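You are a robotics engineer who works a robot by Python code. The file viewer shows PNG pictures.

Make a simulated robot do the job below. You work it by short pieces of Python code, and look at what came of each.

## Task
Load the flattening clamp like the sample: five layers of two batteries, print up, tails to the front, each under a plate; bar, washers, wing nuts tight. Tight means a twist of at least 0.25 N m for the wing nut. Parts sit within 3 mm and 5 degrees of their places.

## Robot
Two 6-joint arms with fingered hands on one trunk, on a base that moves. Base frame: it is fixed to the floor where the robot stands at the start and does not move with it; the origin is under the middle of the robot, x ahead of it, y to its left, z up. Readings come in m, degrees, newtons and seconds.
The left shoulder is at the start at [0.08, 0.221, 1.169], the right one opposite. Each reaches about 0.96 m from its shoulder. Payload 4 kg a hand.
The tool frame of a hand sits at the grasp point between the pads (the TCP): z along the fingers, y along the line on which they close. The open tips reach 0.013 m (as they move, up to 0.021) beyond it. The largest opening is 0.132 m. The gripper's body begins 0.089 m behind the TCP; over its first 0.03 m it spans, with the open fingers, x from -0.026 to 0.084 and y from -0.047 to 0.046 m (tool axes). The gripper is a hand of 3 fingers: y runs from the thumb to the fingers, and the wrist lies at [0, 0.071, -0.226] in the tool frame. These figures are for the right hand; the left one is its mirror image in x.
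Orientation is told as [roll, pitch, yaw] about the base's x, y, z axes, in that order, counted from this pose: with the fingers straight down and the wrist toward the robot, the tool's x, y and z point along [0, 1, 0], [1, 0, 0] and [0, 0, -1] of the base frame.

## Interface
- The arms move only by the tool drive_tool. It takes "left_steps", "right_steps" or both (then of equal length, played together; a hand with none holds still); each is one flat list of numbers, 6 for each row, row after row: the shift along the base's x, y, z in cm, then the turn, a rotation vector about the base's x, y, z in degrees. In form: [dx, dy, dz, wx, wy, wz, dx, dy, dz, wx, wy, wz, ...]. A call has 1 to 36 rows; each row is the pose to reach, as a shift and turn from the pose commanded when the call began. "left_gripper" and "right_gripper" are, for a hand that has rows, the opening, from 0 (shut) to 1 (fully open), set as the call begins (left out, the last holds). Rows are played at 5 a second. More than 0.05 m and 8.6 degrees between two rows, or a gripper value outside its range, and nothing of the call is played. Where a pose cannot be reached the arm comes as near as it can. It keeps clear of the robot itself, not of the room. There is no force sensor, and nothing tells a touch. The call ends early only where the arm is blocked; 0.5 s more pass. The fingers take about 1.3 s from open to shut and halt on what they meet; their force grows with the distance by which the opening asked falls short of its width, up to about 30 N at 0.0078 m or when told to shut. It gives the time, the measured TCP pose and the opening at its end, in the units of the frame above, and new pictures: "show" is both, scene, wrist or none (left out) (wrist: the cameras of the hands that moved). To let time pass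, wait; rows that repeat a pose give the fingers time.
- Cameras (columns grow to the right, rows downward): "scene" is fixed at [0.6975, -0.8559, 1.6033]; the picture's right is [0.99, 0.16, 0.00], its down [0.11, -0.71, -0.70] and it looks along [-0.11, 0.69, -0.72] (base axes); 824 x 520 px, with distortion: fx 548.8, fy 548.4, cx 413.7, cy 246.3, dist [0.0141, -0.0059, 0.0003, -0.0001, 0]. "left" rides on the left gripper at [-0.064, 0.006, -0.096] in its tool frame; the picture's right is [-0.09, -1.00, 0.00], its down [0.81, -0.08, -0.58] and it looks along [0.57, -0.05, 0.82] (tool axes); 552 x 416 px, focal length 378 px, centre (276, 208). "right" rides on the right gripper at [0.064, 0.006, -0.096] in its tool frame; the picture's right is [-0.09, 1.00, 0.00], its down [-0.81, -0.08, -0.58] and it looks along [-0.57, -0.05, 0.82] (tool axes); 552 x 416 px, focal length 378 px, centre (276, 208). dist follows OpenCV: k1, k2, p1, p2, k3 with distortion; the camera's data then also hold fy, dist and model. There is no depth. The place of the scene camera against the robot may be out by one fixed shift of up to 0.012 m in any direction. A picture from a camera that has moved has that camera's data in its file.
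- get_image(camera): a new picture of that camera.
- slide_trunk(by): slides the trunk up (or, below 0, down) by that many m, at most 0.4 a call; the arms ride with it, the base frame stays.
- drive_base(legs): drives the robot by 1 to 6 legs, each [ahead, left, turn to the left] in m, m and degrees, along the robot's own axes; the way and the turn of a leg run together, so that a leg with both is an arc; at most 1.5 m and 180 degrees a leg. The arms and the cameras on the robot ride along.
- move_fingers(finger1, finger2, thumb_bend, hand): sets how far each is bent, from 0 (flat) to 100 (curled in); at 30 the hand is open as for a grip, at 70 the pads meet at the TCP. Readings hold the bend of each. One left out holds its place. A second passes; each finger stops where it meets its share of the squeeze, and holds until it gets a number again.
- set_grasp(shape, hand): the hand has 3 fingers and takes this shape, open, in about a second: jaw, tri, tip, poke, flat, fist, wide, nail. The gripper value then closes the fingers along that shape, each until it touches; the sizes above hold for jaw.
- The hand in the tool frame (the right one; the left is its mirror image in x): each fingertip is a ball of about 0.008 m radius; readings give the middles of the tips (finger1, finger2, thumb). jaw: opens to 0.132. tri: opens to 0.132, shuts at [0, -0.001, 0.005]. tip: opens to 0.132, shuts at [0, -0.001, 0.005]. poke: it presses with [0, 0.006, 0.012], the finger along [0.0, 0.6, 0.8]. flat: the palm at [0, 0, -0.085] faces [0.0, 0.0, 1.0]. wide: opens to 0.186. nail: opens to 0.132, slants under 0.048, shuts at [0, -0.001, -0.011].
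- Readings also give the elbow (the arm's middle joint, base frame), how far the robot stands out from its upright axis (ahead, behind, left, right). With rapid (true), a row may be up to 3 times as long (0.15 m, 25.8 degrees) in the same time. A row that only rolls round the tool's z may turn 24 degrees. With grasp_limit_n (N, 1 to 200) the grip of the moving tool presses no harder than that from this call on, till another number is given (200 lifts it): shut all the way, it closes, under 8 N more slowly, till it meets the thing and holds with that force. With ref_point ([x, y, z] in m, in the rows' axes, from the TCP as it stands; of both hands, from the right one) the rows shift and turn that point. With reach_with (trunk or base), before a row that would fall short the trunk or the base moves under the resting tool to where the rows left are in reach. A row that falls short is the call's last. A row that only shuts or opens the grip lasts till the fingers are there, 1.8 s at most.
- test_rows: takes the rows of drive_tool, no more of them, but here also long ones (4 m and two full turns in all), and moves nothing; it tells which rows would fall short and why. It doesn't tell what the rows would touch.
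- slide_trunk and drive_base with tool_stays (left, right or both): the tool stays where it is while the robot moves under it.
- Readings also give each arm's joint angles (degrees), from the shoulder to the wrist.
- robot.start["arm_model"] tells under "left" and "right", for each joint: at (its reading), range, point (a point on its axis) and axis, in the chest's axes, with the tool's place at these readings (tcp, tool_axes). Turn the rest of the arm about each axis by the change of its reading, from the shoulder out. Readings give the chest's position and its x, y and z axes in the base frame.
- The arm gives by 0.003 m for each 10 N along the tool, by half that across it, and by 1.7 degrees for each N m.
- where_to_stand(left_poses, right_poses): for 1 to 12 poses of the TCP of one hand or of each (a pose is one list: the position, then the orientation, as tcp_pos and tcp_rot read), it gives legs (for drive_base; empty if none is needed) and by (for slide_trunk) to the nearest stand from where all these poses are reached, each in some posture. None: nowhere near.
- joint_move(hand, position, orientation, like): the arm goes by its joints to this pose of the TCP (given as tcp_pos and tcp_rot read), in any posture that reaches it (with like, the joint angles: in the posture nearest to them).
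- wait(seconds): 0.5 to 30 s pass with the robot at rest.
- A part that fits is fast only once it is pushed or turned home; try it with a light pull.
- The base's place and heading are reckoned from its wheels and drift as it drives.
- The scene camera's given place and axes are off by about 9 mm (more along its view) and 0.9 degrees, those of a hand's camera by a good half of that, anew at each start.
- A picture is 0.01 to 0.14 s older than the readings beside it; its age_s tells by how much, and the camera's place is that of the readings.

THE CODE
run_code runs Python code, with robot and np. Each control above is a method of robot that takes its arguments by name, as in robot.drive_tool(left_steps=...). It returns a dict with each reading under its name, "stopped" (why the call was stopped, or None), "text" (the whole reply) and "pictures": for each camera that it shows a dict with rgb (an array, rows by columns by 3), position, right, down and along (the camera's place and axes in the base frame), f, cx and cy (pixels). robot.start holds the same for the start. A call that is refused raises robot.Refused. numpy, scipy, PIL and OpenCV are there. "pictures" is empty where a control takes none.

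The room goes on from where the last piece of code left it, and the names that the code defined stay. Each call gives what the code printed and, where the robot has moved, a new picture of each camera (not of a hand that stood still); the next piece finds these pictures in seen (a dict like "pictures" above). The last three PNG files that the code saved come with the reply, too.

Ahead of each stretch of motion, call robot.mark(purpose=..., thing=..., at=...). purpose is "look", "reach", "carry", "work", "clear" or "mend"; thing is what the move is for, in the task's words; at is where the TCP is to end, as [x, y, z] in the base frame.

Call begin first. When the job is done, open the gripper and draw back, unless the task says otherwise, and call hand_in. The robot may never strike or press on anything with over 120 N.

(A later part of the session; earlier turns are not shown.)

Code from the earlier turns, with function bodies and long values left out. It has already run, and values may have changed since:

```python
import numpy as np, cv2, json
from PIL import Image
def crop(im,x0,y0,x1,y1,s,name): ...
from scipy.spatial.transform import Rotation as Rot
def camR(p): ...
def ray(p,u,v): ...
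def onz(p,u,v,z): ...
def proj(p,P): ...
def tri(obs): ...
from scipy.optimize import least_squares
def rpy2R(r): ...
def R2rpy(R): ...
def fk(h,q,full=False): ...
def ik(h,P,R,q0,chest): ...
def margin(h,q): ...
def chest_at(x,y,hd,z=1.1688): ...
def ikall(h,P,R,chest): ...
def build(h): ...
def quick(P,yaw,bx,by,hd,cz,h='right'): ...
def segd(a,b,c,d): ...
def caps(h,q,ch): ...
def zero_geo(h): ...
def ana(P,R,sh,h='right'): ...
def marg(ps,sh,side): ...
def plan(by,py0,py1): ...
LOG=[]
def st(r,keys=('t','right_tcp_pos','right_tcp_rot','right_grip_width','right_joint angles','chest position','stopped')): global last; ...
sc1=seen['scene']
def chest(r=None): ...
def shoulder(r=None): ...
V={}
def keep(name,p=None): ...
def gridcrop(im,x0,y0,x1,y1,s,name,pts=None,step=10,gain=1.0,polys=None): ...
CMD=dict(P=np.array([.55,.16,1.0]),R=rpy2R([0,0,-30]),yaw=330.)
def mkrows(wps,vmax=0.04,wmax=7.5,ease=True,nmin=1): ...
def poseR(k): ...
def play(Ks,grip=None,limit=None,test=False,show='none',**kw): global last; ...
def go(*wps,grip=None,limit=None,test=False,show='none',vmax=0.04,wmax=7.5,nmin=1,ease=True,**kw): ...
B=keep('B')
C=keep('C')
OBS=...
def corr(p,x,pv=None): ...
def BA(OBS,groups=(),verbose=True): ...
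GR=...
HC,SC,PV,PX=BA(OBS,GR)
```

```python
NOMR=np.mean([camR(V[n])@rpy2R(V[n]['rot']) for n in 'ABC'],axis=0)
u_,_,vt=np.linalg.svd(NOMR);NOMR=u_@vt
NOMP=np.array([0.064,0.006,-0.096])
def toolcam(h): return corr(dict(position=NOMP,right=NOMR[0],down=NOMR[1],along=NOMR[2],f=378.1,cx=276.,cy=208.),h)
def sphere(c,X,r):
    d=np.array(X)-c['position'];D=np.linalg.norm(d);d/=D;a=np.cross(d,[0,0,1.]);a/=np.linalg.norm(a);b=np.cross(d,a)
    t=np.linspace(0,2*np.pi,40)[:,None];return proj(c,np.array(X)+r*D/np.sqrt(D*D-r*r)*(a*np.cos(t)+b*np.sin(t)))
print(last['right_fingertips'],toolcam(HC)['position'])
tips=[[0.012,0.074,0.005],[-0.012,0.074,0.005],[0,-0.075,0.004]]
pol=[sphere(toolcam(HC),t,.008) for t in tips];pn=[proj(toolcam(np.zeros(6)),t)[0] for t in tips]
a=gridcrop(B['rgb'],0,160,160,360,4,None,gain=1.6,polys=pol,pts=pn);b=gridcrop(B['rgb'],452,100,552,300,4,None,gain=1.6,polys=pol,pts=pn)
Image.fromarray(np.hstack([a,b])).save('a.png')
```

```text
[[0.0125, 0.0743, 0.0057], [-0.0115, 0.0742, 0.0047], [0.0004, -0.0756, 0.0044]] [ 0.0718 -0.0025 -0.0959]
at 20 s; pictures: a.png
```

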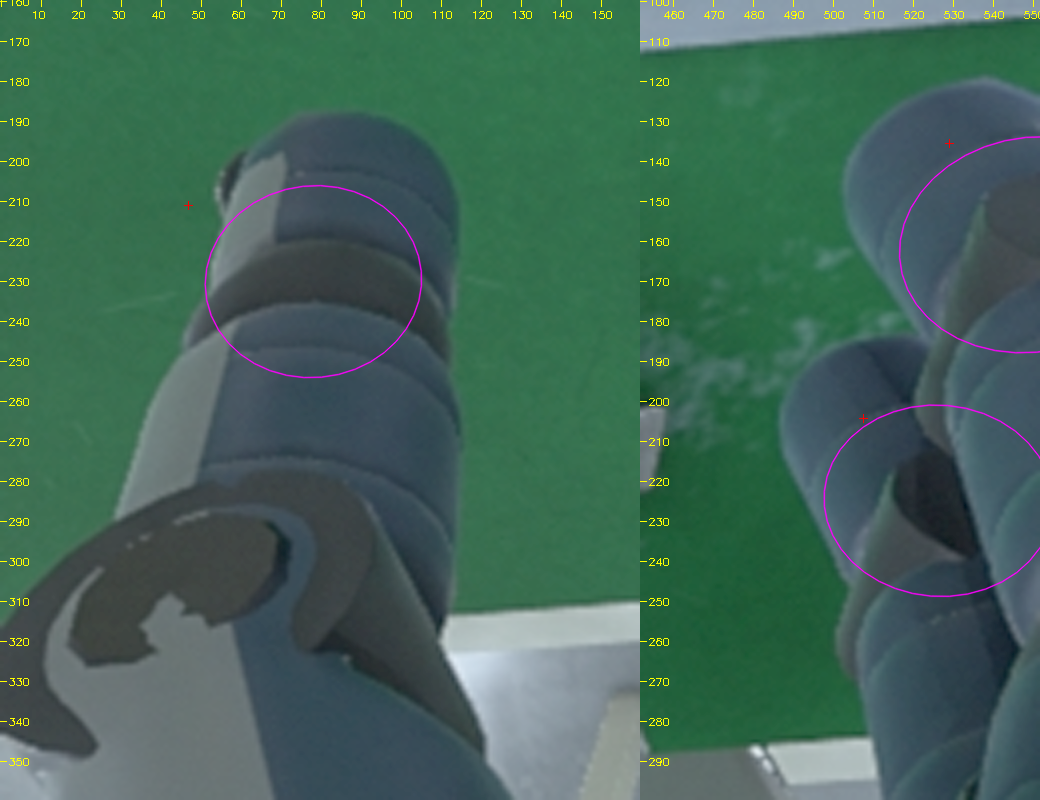

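```python
def shiftz(h,dz): # raise hand camera by dz
    h=h.copy();h[:3]+=NOMR@np.array([0,0,-dz]);return h
DZ=0.0065
HC=shiftz(HC,DZ);SC=SC.copy();SC[:3]+=camR(V['S'])@[0,0,DZ]
PX={k:v+[0,0,DZ] for k,v in PX.items()}
SCAM=corr(V['S'],SC)
BZ=PX['b9FL'][2]
pxs={(0,0):(446.8,211),(0,1):(503.2,214.3),(1,0):(444.5,240),(1,1):(503.7,243),(2,0):(442.3,271),(2,1):(504.7,275.5),(3,0):(439.7,307),(3,1):(505.5,311.5),(4,0):(437,346.7),(4,1):(507,352.5)}
BAT={k:onz(SCAM,*uv,BZ) for k,uv in pxs.items()}
sh=shoulder()
for k,P in BAT.items():
    row=[]
    for cz in (1.53,1.555,1.58):
        for z in (0.80,0.83,0.86):
            a=ana([P[0]-.004,P[1],z],rpy2R([0,0,4.5]),np.r_[sh[:2],cz]); row.append('  --- ' if a is None else '%3d/%3d'%(a[3],a[1]))
        row.append('|')
    print(k,P,' '.join(row))
for nm,P,yw in [('clampL',[.415,.077],5),('clampR',[.423,-.017],5),('plate',[.67,-.47],278)]:
    row=[]
    for cz in (1.53,1.555,1.58):
        for z in (0.80,0.85,0.90):
            a=ana([P[0],P[1],z],rpy2R([0,0,yw]),np.r_[sh[:2],cz]); row.append('  --- ' if a is None else '%3d/%3d'%(a[3],a[1]))
        row.append('|')
    print(nm,' '.join(row))
print(onz(SCAM,392.4,409.6,0.815),onz(SCAM,521,411,.815))
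for n,(u,v,z) in dict(barh1=(602.6,326,.79),barh2=(627.5,430.5,.79),n1=(592,384.5,.795),n2=(627.6,334,.795),w1=(597.6,422,.785),w2=(644,413,.785)).items(): print(n,onz(SCAM,u,v,z))
```

```text
(0, 0) [0.5933 0.0154 0.7957] 106/ 73 111/ 80 116/ 87 | 101/ 66 107/ 74 112/ 81 |  97/ 59 102/ 68 108/ 76 |
(0, 1) [0.7159 0.024  0.7957] 103/ 48 110/ 58 116/ 66 |  96/ 37 104/ 50 111/ 59 |   ---   98/ 39 106/ 52 |
(1, 0) [ 0.6003 -0.0746  0.7957] 111/ 81 116/ 88 121/ 94 | 106/ 75 112/ 82 117/ 89 | 102/ 68 107/ 76 112/ 83 |
(1, 1) [ 0.7222 -0.0639  0.7957] 109/ 59 115/ 67 120/ 74 | 103/ 50 110/ 60 116/ 68 |  96/ 39 104/ 52 111/ 61 |
(2, 0) [ 0.6076 -0.161   0.7957] 114/ 84 119/ 91 124/ 97 | 109/ 78 114/ 86 119/ 92 | 104/ 72 110/ 80 115/ 87 |
(2, 1) [ 0.7294 -0.1531  0.7957] 112/ 63 118/ 71 123/ 78 | 106/ 55 113/ 64 119/ 72 | 100/ 46 107/ 57 114/ 66 |
(3, 0) [ 0.615  -0.2505  0.7957] 113/ 84 119/ 91 124/ 97 | 109/ 78 114/ 85 119/ 92 | 104/ 71 110/ 79 115/ 87 |
(3, 1) [ 0.7359 -0.2412  0.7957] 112/ 63 118/ 71 123/ 78 | 106/ 55 113/ 64 118/ 72 | 100/ 46 107/ 57 114/ 66 |
(4, 0) [ 0.6225 -0.3379  0.7957] 111/ 80 116/ 87 120/ 93 | 106/ 74 111/ 82 116/ 88 | 102/ 67 107/ 75 112/ 83 |
(4, 1) [ 0.7434 -0.3298  0.7957] 109/ 58 115/ 66 120/ 74 | 103/ 50 110/ 60 116/ 68 |  96/ 38 104/ 51 111/ 61 |
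clampL  91/ 80  98/ 91 105/101 |  88/ 74  95/ 86 102/ 96 |  84/ 67  91/ 80  98/ 91 |
clampR  95/ 91 102/102 108/111 |  91/ 85  98/ 97 105/107 |  88/ 79  95/ 91 102/102 |
plate 104/ 58 114/ 72 122/ 82 |  99/ 50 109/ 65 118/ 77 |  92/ 39 104/ 58 114/ 72 |
[ 0.572 -0.477  0.815] [ 0.7692 -0.4463  0.815 ]
barh1 [ 0.9104 -0.2412  0.79  ]
barh2 [ 0.9353 -0.4379  0.79  ]
n1 [ 0.8843 -0.3685  0.795 ]
n2 [ 0.9512 -0.2556  0.795 ]
w1 [ 0.892  -0.4286  0.785 ]
w2 [ 0.9654 -0.4006  0.785 ]
at 20 s; pictures: none, as the robot has not moved
```

```python
def check(Ks,cz=None):
    sh=shoulder().copy()
    if cz: sh[2]=cz
    A_=[ana(k[:3],poseR(k),sh) for k in Ks]
    if any(a is None for a in A_): print('OUT OF REACH rows',[i for i,a in enumerate(A_) if a is None]);return False
    A_=np.array(A_);ok=A_[:,3].max()<113.3 and np.abs(A_[:,4]).max()<170 and A_[:,1].max()<145
    if not ok: print('J6',A_[:,3].round(0),'J7',A_[:,4].round(0))
    return ok
def trunk(by):
    r=robot.slide_trunk(by=by);st(r);CMD['P']=CMD['P']+[0,0,by];return r
def move(*wps,grip=None,limit=None,vmax=0.04,wmax=7.5,nmin=1,ease=True,hold=0,**kw):
    Ks=mkrows(wps,vmax,wmax,ease,nmin)
    if hold: Ks=np.vstack([Ks]+[Ks[-1:]]*hold)
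    assert check(Ks),'path not feasible'
    return play(Ks,grip,limit,**kw)
robot.mark(purpose='reach',thing='battery 1',at=[0.712,0.024,0.845])
trunk(0.03)
r=move(([.745,.06,.895],315),([.712,.024,.845],364.5),grip=0.74,hold=1)
print(r['right_fingertips'],r['right_bend'])
D=keep('D')
```

```text
21.4 | [0.8118, 0.1279, 0.9897] | [0.0, -0.1, -95.3] | 0.1318 | [4.7, 17.8, 0.0, 79.0, 31.5, -71.5, 125.9] | [0.1953, -0.0973, 1.5584] | None
t 24.9 P [0.7114, 0.0228, 0.8445] err mm [-0.6 -1.2 -0.5] deg [-0.18 -0.31  0.1 ] w 0.0992 J [6, 17, 0, 55, 18, -108, 28] cz 1.5585 
[[0.0124, 0.0568, 0.0046], [-0.0116, 0.0558, 0.0059], [0.0002, -0.0578, 0.0048]] [40.0, 41.0, 40.0]
at 25 s; pictures: scene, right, left
```

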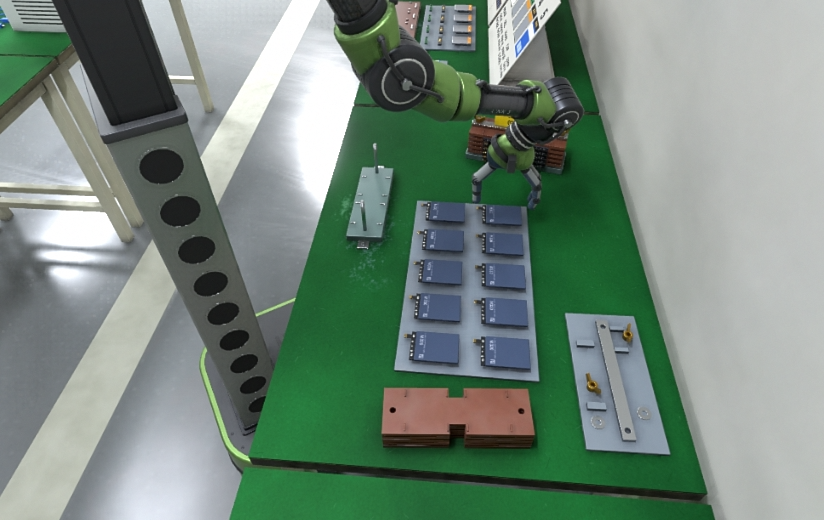

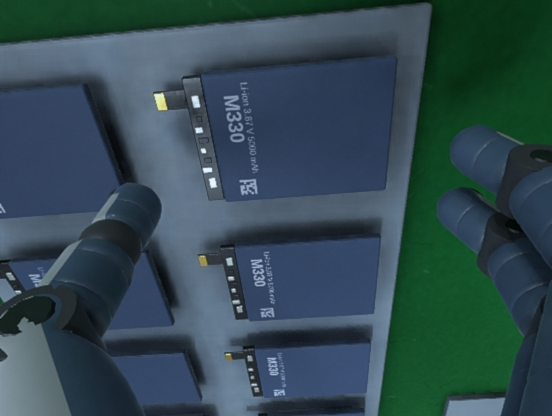

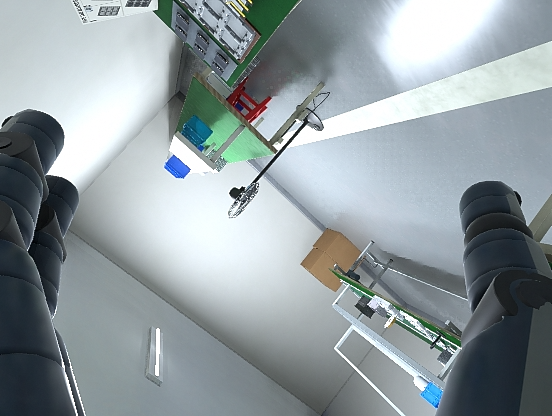

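```python
cD=corr(D,HC)
pts=proj(cD,[PX[n] for n in PX if n.startswith('b') or n.startswith('t')])
gridcrop(D['rgb'],60,0,440,260,3,'a.png',pts=pts,gain=1.3);
pol=[sphere(toolcam(HC),t,.008) for t in last['right_fingertips']]
a=gridcrop(D['rgb'],70,160,180,270,5,None,gain=1.6,polys=pol);b=gridcrop(D['rgb'],425,115,545,225+30,5,None,gain=1.6,polys=pol)
a=np.pad(a,((0,b.shape[0]-a.shape[0]),(0,0),(0,0)))
Image.fromarray(np.hstack([a,b])).save('b.png')
```

```text
at 25 s; pictures: a.png, b.png
```

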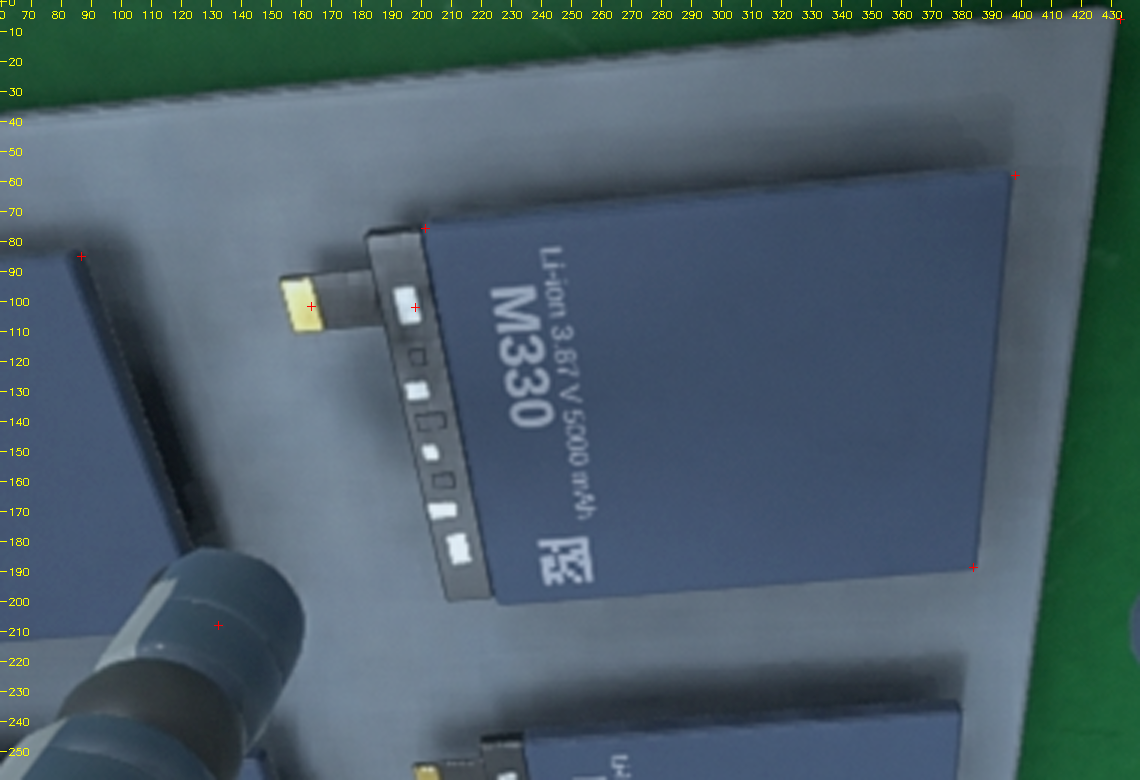

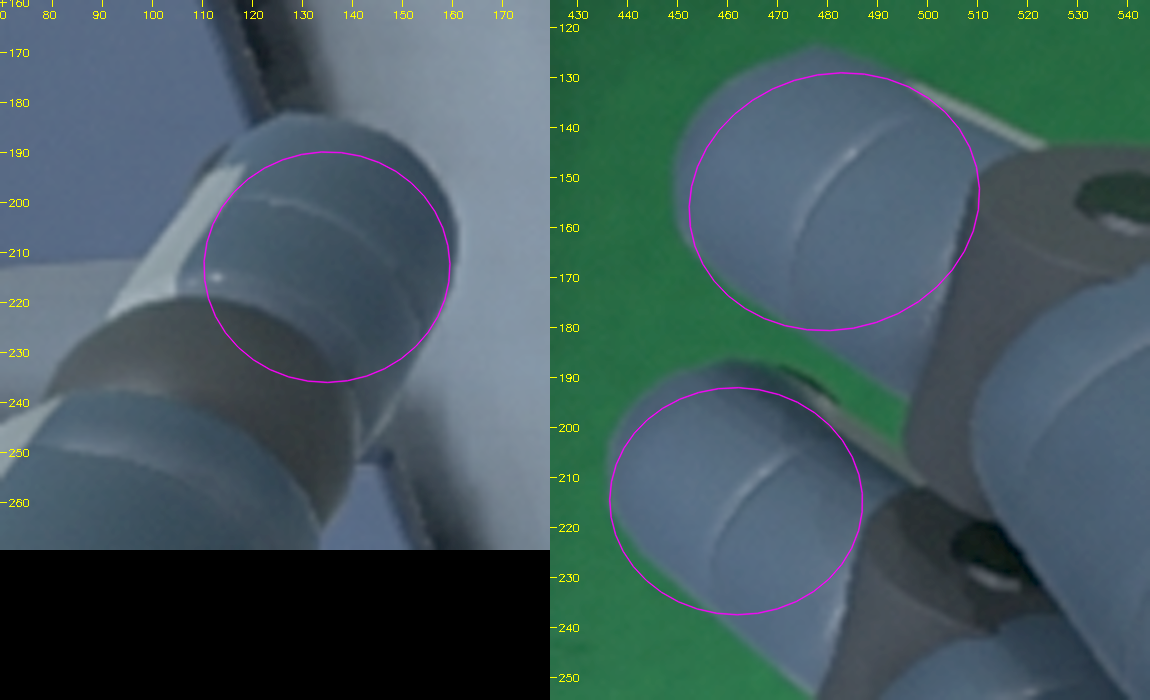

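```python
for n,uv in dict(b10FL=(200.6,72.7),b10g=(160,101),b10c1=(195.2,101.2),b10BL=(396.5,56.3),b10BR=(384.8,188.8),b9BL=(83,83.6)).items(): OBS[n]['D']=uv
OBS['b10FR']=dict(D=(224.8,201),C=(471.4,198.6),S=(485.3,222.3))
OBS['b10c5']=dict(D=(212.3,182.3),C=(458.3,204),A=(510,125.7))
GR[3].append('b10FR')
def fixz(h,s,pv,X,zt):
    dz=toolcam(h)['position'][2]-zt
    s=s.copy();s[:3]+=camR(V['S'])@[0,0,dz]
    return shiftz(h,dz),s,pv,{k:v+[0,0,dz] for k,v in X.items()}
CAMZ=-0.1035
HC,SC,PV,PX=fixz(*BA(OBS,GR,False),CAMZ);SCAM=corr(V['S'],SC)
print(toolcam(HC)['position'])
for n in ('cFL','cBL','cBR','cFR','sL','sR','r1','r2','r3','r4','r6','r7','r8','tFL','b10FL','b10FR','b10BL','b10BR','b10g','b9FL','b9FR','b9BL','b9BR'): print(n,PX[n])
cD=corr(D,HC,PV['D'])
for uv in [(182,77.5),(208.3,200),(224.2,198.8),(199.8,76.5)]: print([onz(cD,*uv,PX['b10FL'][2]-d) for d in (0.001,)])
gridcrop(C['rgb'],0,25,240,235,5,'a.png',gain=1.7);
gridcrop(C['rgb'],110,200,240,385,5,'b.png',gain=1.7);
```

```text
rms 0.7043634204042011 hand [-9.1894 -4.8702 -3.5208] [ 0.3988  0.3171 -0.2062] sd [0.6023 2.7136 3.7809] [0.1148 0.132  0.1294]
scene [-14.0879  15.5439  -8.8572] [ 0.0048 -1.1469 -0.1088]
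[[-0.04  0.05  0.12  0.    0.   -0.09]
 [ 0.28  0.15 -0.11 -0.   -0.07  0.04]
 [-0.21 -0.14  0.37  0.    0.09  0.05]
 [-0.01 -0.05 -0.37  0.03  0.    0.  ]]
[ 0.0708 -0.0026 -0.1035]
cFL [0.3715 0.1438 0.7951]
cBL [0.4451 0.1505 0.795 ]
cBR [ 0.4669 -0.0839  0.7951]
cFR [ 0.3927 -0.091   0.7951]
sL [0.4105 0.1275 0.8769]
sR [ 0.4284 -0.0678  0.8768]
r1 [0.4399 0.1114 0.7977]
r2 [0.4457 0.0471 0.7977]
r3 [0.4481 0.0177 0.7977]
r4 [ 0.4541 -0.0471  0.7976]
r6 [0.3899 0.0421 0.7977]
r7 [0.3924 0.0126 0.7977]
r8 [ 0.3978 -0.0522  0.7977]
tFL [0.5196 0.0554 0.7855]
b10FL [0.6746 0.0523 0.7979]
b10FR [ 0.679  -0.0073  0.7982]
b10BL [0.75   0.0579 0.798 ]
b10BR [ 0.7545 -0.0011  0.7982]
b10g [0.6566 0.041  0.7964]
b9FL [0.5529 0.0427 0.798 ]
b9FR [ 0.5582 -0.0168  0.7981]
b9BL [0.628  0.0487 0.798 ]
b9BR [ 0.6328 -0.0108  0.7981]
[array([0.667 , 0.0505, 0.7969])]
[array([ 0.671 , -0.0075,  0.7969])]
[array([ 0.6787, -0.0069,  0.7969])]
[array([0.6741, 0.0508, 0.7969])]
at 25 s; pictures: a.png, b.png
```

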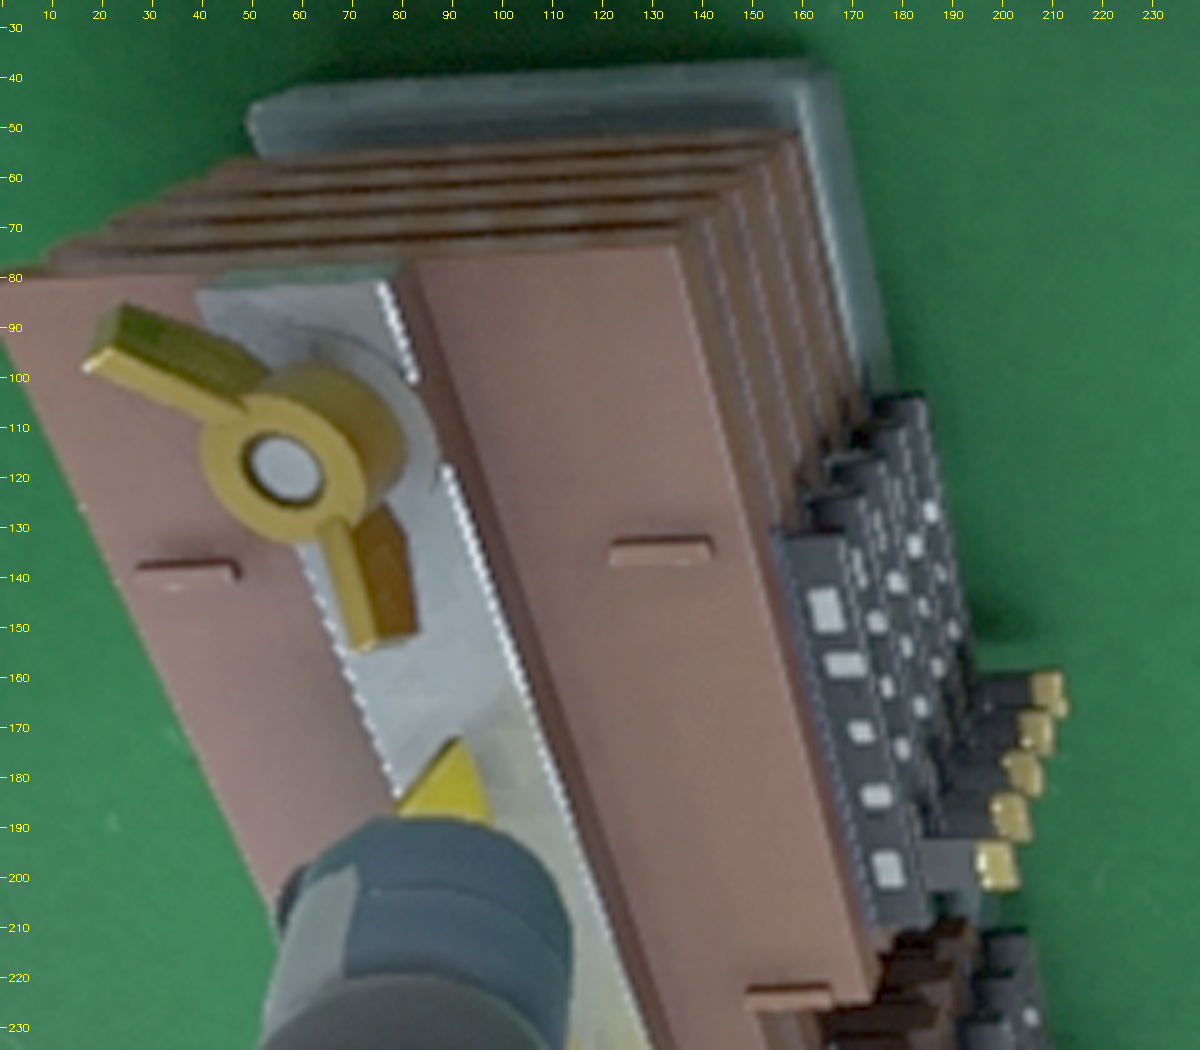

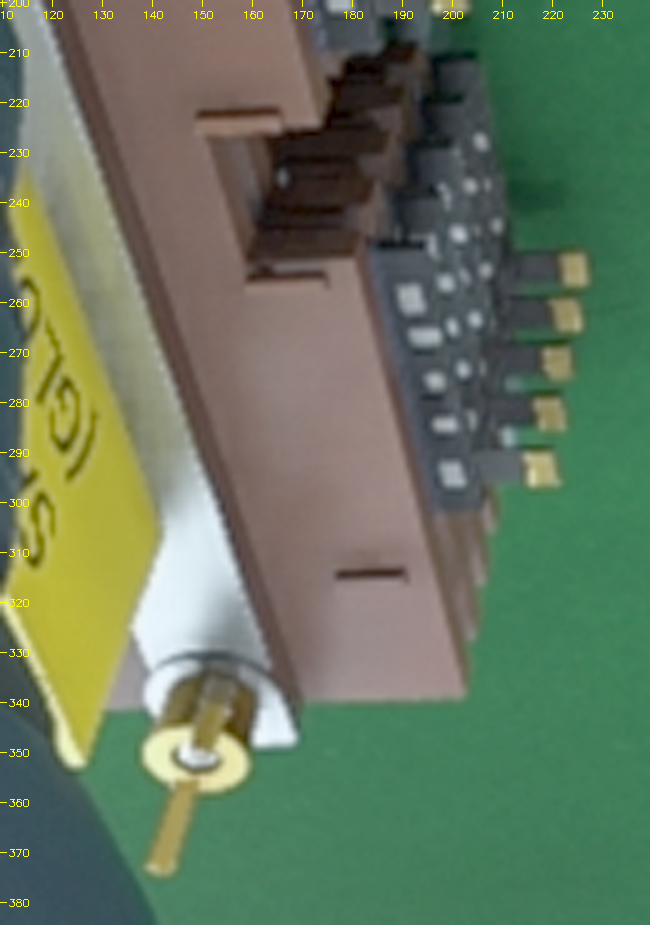

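```python
cC=corr(C,HC,PV['C'])
from scipy.optimize import brentq
SP=np.linalg.norm(PX['sL']-PX['sR']);print('stud spacing',SP)
zs=brentq(lambda z:np.linalg.norm(onz(cC,56.8,118,z)-onz(cC,148.8,350,z))-SP,.8,.95)
s1,s2=onz(cC,56.8,118,zs),onz(cC,148.8,350,zs);print(zs,s1,s2)
o=(s1+s2)/2;ey=(s2-s1)/SP;ex=np.array([ey[1],-ey[0],0])
loc=lambda P:np.array([(P-o)@ex,(P-o)@ey,P[2]])*1000
zp=brentq(lambda z:sum(loc(onz(cC,*uv,z))[1] for uv in [(134.5,74),(202.7,339)]),.8,.9);print('top plate z',zp)
for n,uv,dz in [('pc near',(134.5,74),0),('pc far',(202.7,339),0),('back edge',(0,88),0),('back edge',(57,203),0),('notch',(173.5,225),0),('notch',(181,251),0),('notch in',(159.5,251.5),0),('rib',(132,135.7),.002),('rib',(37,140),.002),('body',(155,131.5),-.004),('body',(173.5,210),-.004),('body',(185.5,250),-.004),('body',(196,302),-.004),('pcb',(167.5,131.5),-.005),('gold',(198.5,197.5),-.0056),('gold',(217.5,293.5),-.0056),('c1',(177,198.5),-.004),('c5',(164.8,146.5),-.004),('bar',(39.3,82.5),.006),('bar',(76,80.7),.006),('bar',(168.5,348.5),.006)]:
    print(n,loc(onz(cC,*uv,zp+dz)).round(1))
for n,uv in [('gold0',(209.5,163.5)),('gold1',(207,171)),('gold2',(204,179)),('gold3',(201.5,188)),('gold4',(198.5,197.5))]:
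    g=loc(onz(cC,198.5,197.5,zp-.0056));z=brentq(lambda z:loc(onz(cC,*uv,z))[1]-g[1],.7,.9);print(n,loc(onz(cC,*uv,z)).round(1))
for uv in [(40,113),(73.5,123),(17,97),(72,154)]: print('nut',loc(onz(cC,*uv,zs)).round(1))
# clamp frame
CO=(PX['sL']+PX['sR'])/2;cey=(PX['sL']-PX['sR'])/SP;cex=np.array([cey[1],-cey[0],0]);CYAW=np.degrees(np.arctan2(cex[1],cex[0]));print(CO,CYAW)
for n in ('cFL','cBL','cBR','cFR','r1','r2','r3','r4','r6','r7','r8'): print(n,np.round(1000*np.array([(PX[n]-CO)@cex,(PX[n]-CO)@cey]),1))
```

```text
stud spacing 0.1960973694035127
0.8770031939643268 [0.8277 0.2475 0.877 ] [0.6332 0.2724 0.877 ]
top plate z 0.8573080433224044
pc near [ -38.2 -112.9  857.3]
pc far [-38.4 112.9 857.3]
back edge [  36.4 -109.2  857.3]
back edge [ 34.1 -33.9 857.3]
notch [-38.4 -12.  857.3]
notch [-39.   11.5 857.3]
notch in [-23.5  11.2 857.3]
rib [-28.4 -79.  859.3]
rib [ 27.5 -79.1 859.3]
body [-40.1 -78.4 853.3]
body [-39.5 -21.6 853.3]
body [-41.   14.2 853.3]
body [-39.1  70.  853.3]
pcb [-47.1 -77.6 852.3]
gold [-57.6 -29.8 851.7]
gold [-57.6  62.7 851.7]
c1 [-43.7 -30.7 853.3]
c5 [-43.8 -68.5 853.3]
bar [  10.3 -112.6  863.3]
bar [  -9.2 -112.5  863.3]
bar [ -9.  116.2 863.3]
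gold0 [-58.2 -29.8 803.8]
gold1 [-58.  -29.8 815.6]
gold2 [-57.5 -29.8 827.3]
gold3 [-57.7 -29.8 839.7]
gold4 [-57.6 -29.8 851.7]
nut [   7.5 -101.1  877. ]
nut [ -7.6 -95.  877. ]
nut [  15.6 -109.8  877. ]
nut [ -0.5 -77.5 877. ]
[0.4195 0.0299 0.8768] 5.245845421030187
cFL [-37.4 117.8]
cBL [ 36.5 117.7]
cBR [  36.9 -117.7]
cFR [ -37.7 -118. ]
r1 [27.8 79.3]
r2 [27.7 14.7]
r3 [ 27.3 -14.8]
r4 [ 27.5 -79.9]
r6 [-28.3  14.8]
r7 [-28.5 -14.7]
r8 [-29.1 -79.8]
at 25 s; pictures: none, as the robot has not moved
```

```python
print(seen['right']['position'],D['position'],seen['right']['right'],D['right'])
g=robot.get_image(camera='right');print(g['text'],g['pictures']['right']['position'],g['pictures']['right']['right'])
R=rpy2R(D['rot']);print(R.T@(D['position']-D['tcp']),(camR(D)@R).ravel())
def tcp_of(p):
    R=camR(p).T@NOMR; return np.array(p['position'])-R@NOMP,R
cm=dict(A=([.55,.16,1],-30),B=([.57,.05,.97],274),C=([.81,.13,.96],265),D=([.712,.024,.845],4.5))
for n in 'ABCD':
    P,R=tcp_of(V[n]);print(n,(P-cm[n][0])*1000,(V[n]['tcp']-cm[n][0])*1000,R2rpy(R),V[n]['rot'])
print(np.abs(seen['right']['rgb'].astype(int)-g['pictures']['right']['rgb']).mean())
```

```text
[0.7127 0.0869 0.9415] [0.7127 0.0869 0.9415] [ 0.9999 -0.0139  0.0029] [ 0.9999 -0.0139  0.0029]
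taken [0.7127 0.0869 0.9415] [ 0.9999 -0.0139  0.0029]
[ 0.0635  0.0069 -0.0972] [-0.094   0.9956  0.0026 -0.8147 -0.0754 -0.5749 -0.5721 -0.0562  0.8182]
A [-0.4708  0.5919  0.8387] [0.5 1.9 0. ] [ -0.2209  -0.0641 -29.9852] [ -0.2  -0.1 -29.9]
B [-0.5408  0.857   1.5045] [1.8 1.4 0. ] [ -0.1194  -0.2317 -85.7686] [  0.   -0.2 -85.7]
C [-1.1426 -1.6666 -0.6522] [-0.7 -2.3 -0.9] [  0.0405  -0.1046 -95.1463] [ -0.1  -0.1 -95.3]
D [ 0.2213 -1.7158  0.7279] [-0.6 -1.2 -0.5] [-0.22   -0.1969  4.6074] [-0.2 -0.3  4.6]
10.876592402917131
at 25 s; pictures: none, as the robot has not moved
```

```python
from scipy.ndimage import map_coordinates, gaussian_filter1d
CAMZ=-0.103
HC,SC,PV,PX=fixz(HC,SC,PV,PX,CAMZ);SCAM=corr(V['S'],SC)
def snap(name,n=3,cam='right'):
    ps=[robot.get_image(camera=cam)['pictures'][cam] for _ in range(n)]
    p=dict(ps[-1]);p['rgb']=np.mean([q['rgb'].astype(np.float32) for q in ps],axis=0).round().astype(np.uint8)
    p['tcp']=np.array(last['right_tcp_pos']);p['rot']=np.array(last['right_tcp_rot']);p['rd']=LOG[-1];p['cmd']=dict(CMD)
    V[name]=p
    return corr(p,HC if cam=='right' else SC)
def rz(a): return Rot.from_euler('z',a,degrees=True).as_matrix()
def seg(a,b,n):
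    a,b=np.array(a,float),np.array(b,float);t=np.linspace(.06,.94,n)[:,None];d=(b-a)/np.linalg.norm(b-a)
    return np.c_[a+(b-a)*t,np.tile(d,(n,1))]
def rect(x0,x1,y0,y1,z=0,n=24,sides='FRBL'):
    e=dict(F=((x0,y1,z),(x0,y0,z)),R=((x0,y0,z),(x1,y0,z)),B=((x1,y0,z),(x1,y1,z)),L=((x1,y1,z),(x0,y1,z)))
    return np.vstack([seg(*e[s],n) for s in sides])   # counter-clockwise from above: outside is to the right
def circ(cx,cy,r,z=0,n=24,hole=False,a0=0,a1=360):
    t=np.radians(np.linspace(a0,a1,n,endpoint=(a1-a0)<360));s=-1 if hole else 1
    return np.c_[cx+r*np.cos(t),cy+r*np.sin(t),np.full(n,z),-s*np.sin(t),s*np.cos(t),np.zeros(n)]
def place(M,x):
    R=Rot.from_rotvec(np.radians([x[4],x[5],0])).as_matrix()@rz(x[3]); return M[:,:3]@R.T+x[:3],M[:,3:]@R.T,R
def findedges(c,P,T,up,rng_,first=0.45,gmin=2.5):
    img=c['rgb'].astype(np.float32);uv=proj(c,P);t=proj(c,P+T*1e-4)-uv;t/=np.linalg.norm(t,axis=1)[:,None]
    out=proj(c,P+np.cross(T,up)*1e-4)-uv;n=np.c_[t[:,1],-t[:,0]];n*=np.sign((n*out).sum(1))[:,None]
    s=np.arange(-rng_-1,rng_+1.01,.25)
    G=uv[:,None,None]+n[:,None,None]*s[None,:,None,None]+t[:,None,None]*np.array([-1.5,-.5,.5,1.5])[None,None,:,None]
    pr=np.stack([map_coordinates(img[...,k],[G[...,1],G[...,0]],order=1,mode='nearest').mean(2) for k in range(3)],-1)
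    g=np.linalg.norm(gaussian_filter1d(pr,2.4,axis=1,order=1),axis=2)*4
    E=np.full(len(P),np.nan);H,W=img.shape[:2]
    for i in range(len(P)):
        if not(3<uv[i,0]<W-4 and 3<uv[i,1]<H-4): continue
        gi=g[i];pk=[j for j in range(4,len(s)-4) if gi[j]>=gi[j-1] and gi[j]>gi[j+1] and gi[j]>max(gmin,first*gi[4:-4].max())]
        if pk:
            j=pk[0];d=(gi[j-1]-gi[j+1])/(2*(gi[j-1]-2*gi[j]+gi[j+1]));E[i]=s[j]+d*.25
    return uv+n*E[:,None],n,np.isfinite(E)
def handmask(c,uv,grow=.004):
    """True where a point is hidden by the fingers (rough)"""
    tc=toolcam(HC);m=np.zeros(c['rgb'].shape[:2],np.uint8)
    for t in c['rd']['right_fingertips']:
        t=np.array(t);b=np.array([t[0],np.sign(t[1])*max(.05,abs(t[1])*.9+.012),-.05])
        for s in np.linspace(0,1,8):
            cv2.fillPoly(m,[np.clip(sphere(tc,t+(b-t)*s,.008+grow+.003*s),-3000,3000).astype(np.int32)],1)
    q=np.clip(np.nan_to_num(uv).round().astype(int),0,[m.shape[1]-1,m.shape[0]-1]);return m[q[:,1],q[:,0]]>0
def fit(c,M,x0,free=(0,1,3),rngs=(7,4,2.5,2),first=.45,mask=True,show=None,scale=3,prior=None,gain=1.4):
    x=np.zeros(6);x[:len(x0)]=x0;free=list(free);sc=np.array([1e-3,1e-3,1e-3,1,1,1])[free];xi=x.copy()
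    for rg in rngs:
        P,T,R=place(M,x);E,n,ok=findedges(c,P,T,R[:,2],rg,first)
        if mask: ok&=~handmask(c,proj(c,P))
        def res(d):
            y=x.copy();y[free]+=d*sc;r_=((proj(c,place(M[ok],y)[0])-E[ok])*n[ok]).sum(1)
            return r_ if prior is None else np.r_[r_,(y-xi)[free]/sc/np.array(prior)]
        so=least_squares(res,np.zeros(len(free)),loss='cauchy',f_scale=max(.4,rg/5));x[free]+=so.x*sc
    r_=so.fun[:ok.sum()];q=(int((abs(r_)<1).sum()),len(M),round(float(np.median(abs(r_))),2))
    if show:
        uv=proj(c,place(M,x)[0]);H,W=c['rgb'].shape[:2]
        x0_,y0_=np.clip(uv.min(0)-25,0,[W-50,H-50]).astype(int);x1_,y1_=np.clip(uv.max(0)+25,50,[W,H]).astype(int)
        im_=gridcrop(c['rgb'],x0_,y0_,x1_,y1_,scale,None,gain=gain,step=20)
        for (u,v),o in zip(uv,ok): cv2.circle(im_,(int(((u-x0_+.5)*scale-.5)*16),int(((v-y0_+.5)*scale-.5)*16)),20,(255,0,0) if o else (255,255,0),-1,cv2.LINE_AA,4)
        Image.fromarray(im_).save(show)
    return x,q
BL,BW,PCB=.0756,.0595,.0075
MB=rect(-BL/2,BL/2,-BW/2,BW/2)
BZ=PX['b10FL'][2];print(BZ)
cD=snap('D2')
for fr in ((0,1,3),(0,1,2,3)):
    print(fit(cD,MB,[.7145,.0255,BZ,4.3],free=fr,show='a.png'))
for n in 'CA': print(fit(corr(V[n],HC,PV[n]),MB,[.7145,.0255,BZ,4.3],rngs=(4,2.5,2)),fit(corr(V[n],HC,PV[n]),MB,[.593,.016,BZ,4.3],rngs=(4,2.5,2)))
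for k,P in BAT.items():
    x,q=fit(SCAM,MB,[P[0],P[1],BZ,4.3],rngs=(2.5,2,1.5),mask=False);BAT[k]=x;print(k,x[:4],q)
```

```text
0.797410074214181
(array([0.7145, 0.0246, 0.7974, 4.934 , 0.    , 0.    ]), (72, 96, 0.66))
(array([0.7141, 0.025 , 0.7984, 4.6131, 0.    , 0.    ]), (69, 96, 0.17))
(array([0.7138, 0.0247, 0.7974, 4.5671, 0.    , 0.    ]), (87, 96, 0.11)) (array([0.5919, 0.0151, 0.7974, 4.3576, 0.    , 0.    ]), (83, 96, 0.19))
(array([0.7151, 0.0247, 0.7974, 4.5121, 0.    , 0.    ]), (29, 96, 0.08)) (array([0.5922, 0.0154, 0.7974, 4.4768, 0.    , 0.    ]), (69, 96, 0.21))
(0, 0) [0.5939 0.0168 0.7974 4.7143] (89, 96, 0.1)
(0, 1) [0.7155 0.0259 0.7974 4.7051] (96, 96, 0.14)
(1, 0) [ 0.6007 -0.0714  0.7974  3.9488] (84, 96, 0.12)
(1, 1) [ 0.7225 -0.0623  0.7974  4.3464] (96, 96, 0.12)
(2, 0) [ 0.6075 -0.1595  0.7974  4.4022] (93, 96, 0.11)
(2, 1) [ 0.7295 -0.15    0.7974  4.5386] (96, 96, 0.11)
(3, 0) [ 0.6148 -0.2472  0.7974  4.2564] (89, 96, 0.17)
(3, 1) [ 0.7366 -0.2379  0.7974  4.6489] (94, 96, 0.11)
(4, 0) [ 0.6215 -0.3353  0.7974  3.9218] (90, 96, 0.15)
(4, 1) [ 0.7434 -0.3259  0.7974  4.4921] (95, 96, 0.1)
at 25 s; pictures: a.png
```

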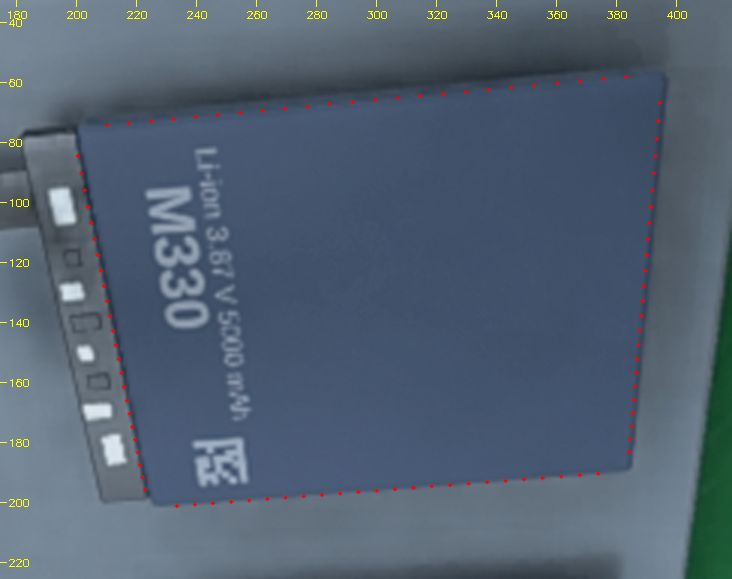

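```python
def hold(n=1,grip=None,limit=None): return play(np.array([np.r_[CMD['P'],CMD['yaw'],CMD.get('tilt',[0,0])]]*n),grip,limit)
robot.mark(purpose='reach',thing='battery 1',at=[0.711,0.026,0.80])
r=move(([.7112,.026,.7997],364.5),vmax=.02)
c=snap('E0')
print(fit(c,MB,[.7143,.025,BZ,4.5],free=(0,1,2,3),show='a.png',scale=2))
print(tcp_of(V['E0'])[0],R2rpy(tcp_of(V['E0'])[1]))
```

```text
t 26.4 P [0.7119, 0.0257, 0.7984] err mm [ 0.7 -0.3 -1.3] deg [-0.28 -0.22  0.1 ] w 0.0992 J [6, 24, 0, 36, 18, -96, 24] cz 1.5585 
(array([0.7146, 0.0242, 0.7969, 4.5492, 0.    , 0.    ]), (67, 96, 0.18))
[0.7118 0.0244 0.7998] [-0.2643 -0.176   4.5831]
at 26 s; pictures: scene, right, a.png
```

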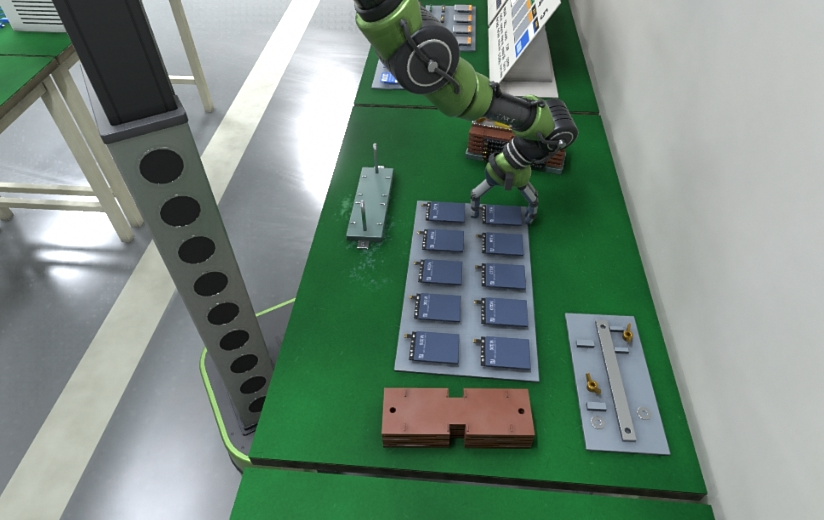

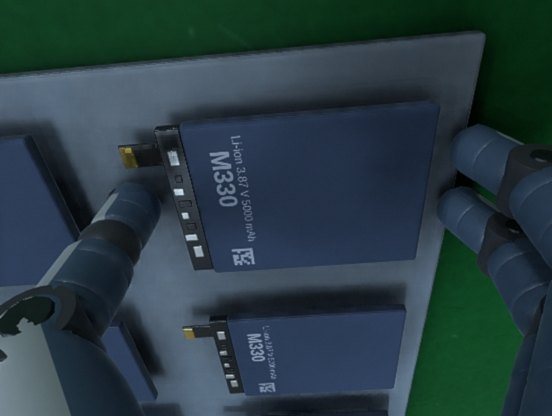

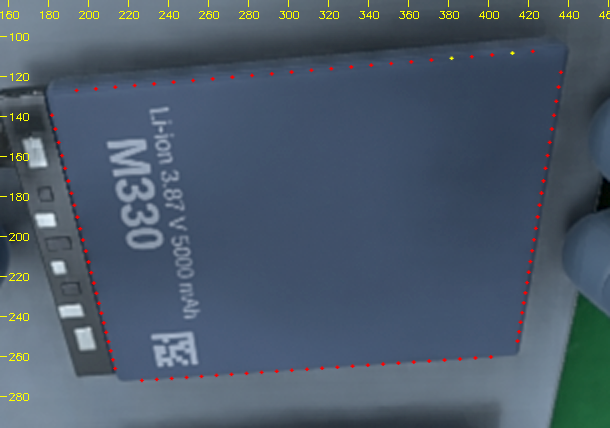

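```python
r=play(np.array([np.r_[CMD['P'],CMD['yaw'],0,0]]),grip=0.0,limit=7,show='wrist')
p=r['pictures']['right'];R=rpy2R(r['right_tcp_rot']);print(R.T@(p['position']-r['right_tcp_pos']),r['right_fingertips'],r['right_bend'])
c=snap('E1');print(V['E1']['position'],p['position'])
print(fit(c,MB,[.7143,.025,BZ,4.5],free=(0,1,2,3)))
pol=[sphere(toolcam(HC),t,.008) for t in r['right_fingertips']]
gridcrop(c['rgb'],90,80,530,300,2.5,'a.png',gain=1.6,polys=pol,step=20);
```

```text
t 27.3 P [0.712, 0.0256, 0.7984] err mm [ 0.8 -0.4 -1.3] deg [-0.4  -0.03 -0.  ] w 0.088 J [6, 24, 0, 36, 18, -96, 24] cz 1.5585 
[ 0.0626  0.0056 -0.0975] [[0.0122, 0.0541, 0.0045], [-0.0117, 0.0541, 0.005], [-0.0005, -0.0515, 0.0043]] [42.0, 42.0, 44.0]
[0.7126 0.0891 0.8955] [0.7126 0.0891 0.8955]
(array([0.7147, 0.0249, 0.7977, 4.5328, 0.    , 0.    ]), (67, 96, 0.2))
at 27 s; pictures: scene, right, a.png
```

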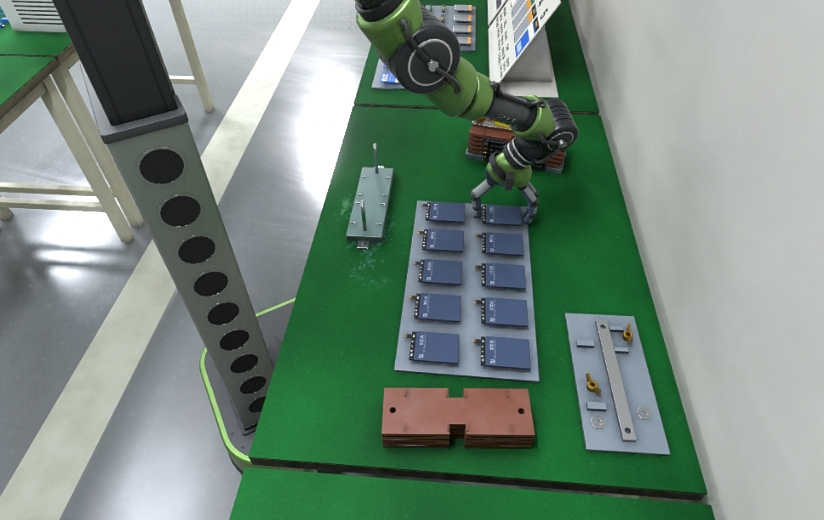

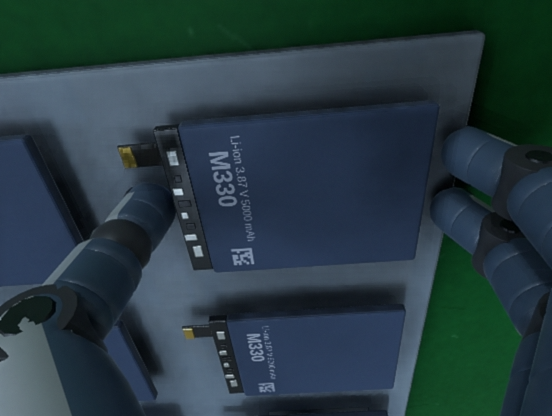

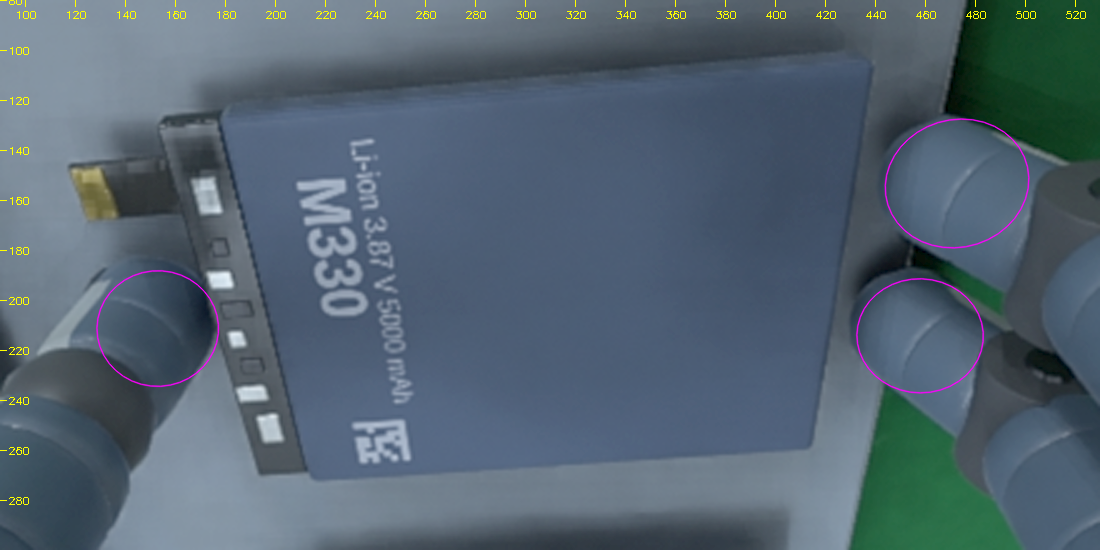

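```python
r=robot.wait(seconds=0.5);st(r);print(r['right_fingertips'],r['right_bend'])
c=snap('E2');R=rpy2R(r['right_tcp_rot']);print(R.T@(V['E2']['position']-r['right_tcp_pos']))
print(fit(c,MB,[.7143,.025,BZ,4.5],free=(0,1,2,3)))
s=snap('sE',cam='scene')
a=gridcrop(c['rgb'],400,100,520,260,5,None,gain=1.8,step=20);b=gridcrop(s['rgb'],465,165,545,245,10,None,gain=1.3)
Image.fromarray(np.hstack([a,b])).save('a.png')
```

```text
27.8 | [0.7117, 0.0256, 0.7985] | [-0.4, 0.0, 4.6] | 0.0839 | [5.9, 23.9, 0.0, 35.9, 17.8, -95.8, 24.5] | [0.1938, -0.0965, 1.5591] | None
[[0.0122, 0.0541, 0.0045], [-0.0117, 0.0541, 0.005], [0.0001, -0.0467, 0.0038]] [42.0, 42.0, 48.0]
[ 0.0626  0.0057 -0.0975]
(array([0.7152, 0.0236, 0.7962, 4.5534, 0.    , 0.    ]), (49, 96, 0.16))
at 28 s; pictures: scene, right, a.png
```

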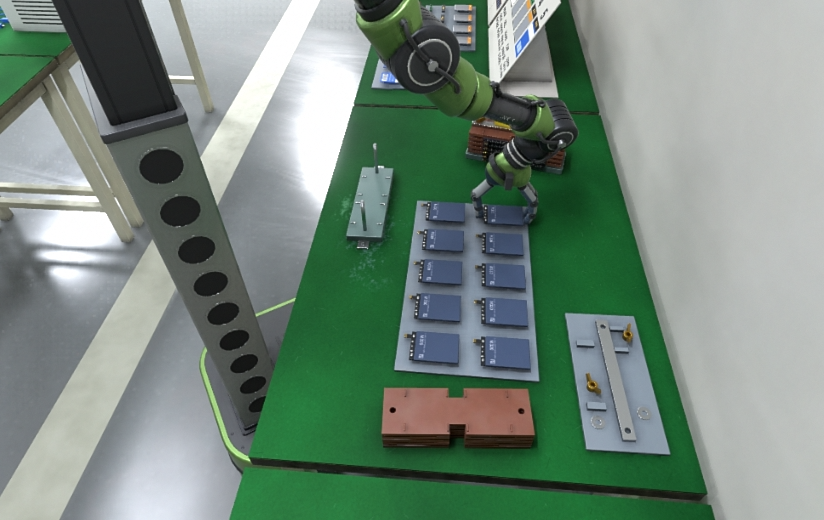

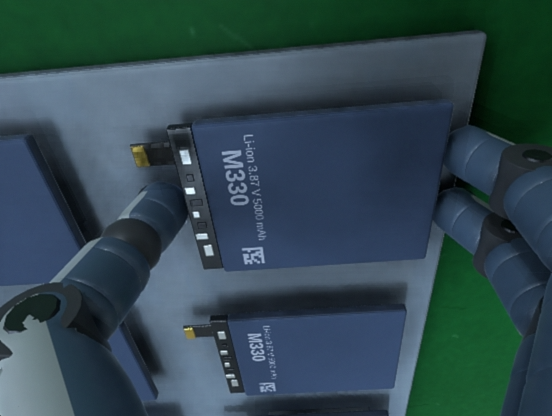

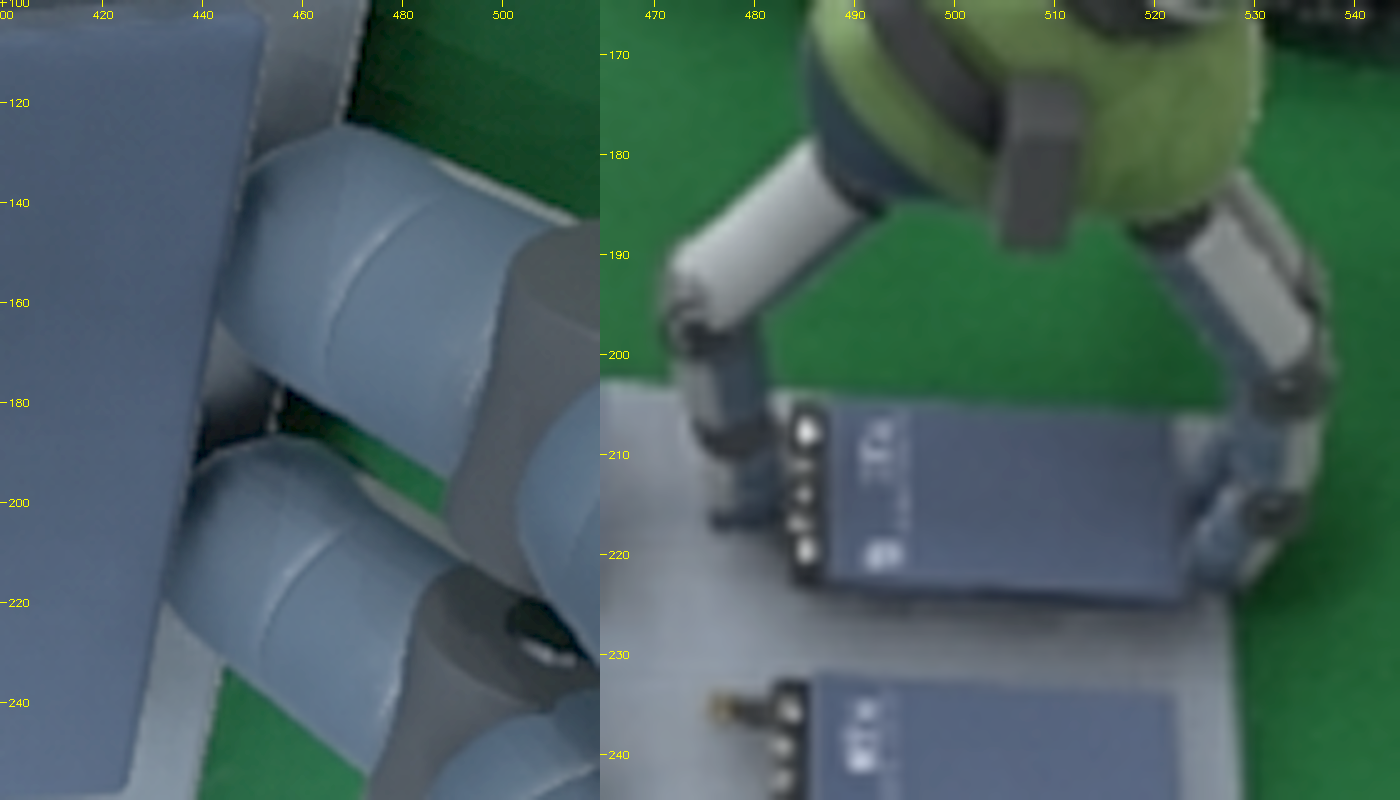

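```python
def inhand(c,x):
    P,R=tcp_of(V[c] if isinstance(c,str) else c);return R.T@(x[:3]-P)
robot.mark(purpose='carry',thing='battery 1',at=[0.415,0.077,0.803])
r=move(([.7112,.026,.808],364.5),([.705,.027,.828],364.5),vmax=.012)
print(r['right_fingertips'])
c=snap('E3');P,R=tcp_of(V['E3'])
x,q=fit(c,MB,[P[0]+.006,P[1],P[2]-.002,4.5],free=(0,1,2,3,4,5),rngs=(10,6,4,2.5,2),show='a.png',scale=2,prior=[20,20,5,5,2,2]);print(x,q,inhand('E3',x))
```

```text
t 29.3 P [0.7058, 0.0244, 0.8267] err mm [ 0.8 -2.6 -1.3] deg [-0.19 -0.12 -0.1 ] w 0.0792 J [5, 18, 0, 51, 18, -104, 28] cz 1.559 
[[0.0118, 0.0535, 0.005], [-0.0118, 0.0537, 0.0049], [0.0003, -0.0436, 0.004]]
[ 0.7125  0.0241  0.8248  4.6981  0.4057 -0.493 ] (57, 96, 0.15) [0.0001 0.0082 0.002 ]
at 29 s; pictures: scene, right, a.png
```

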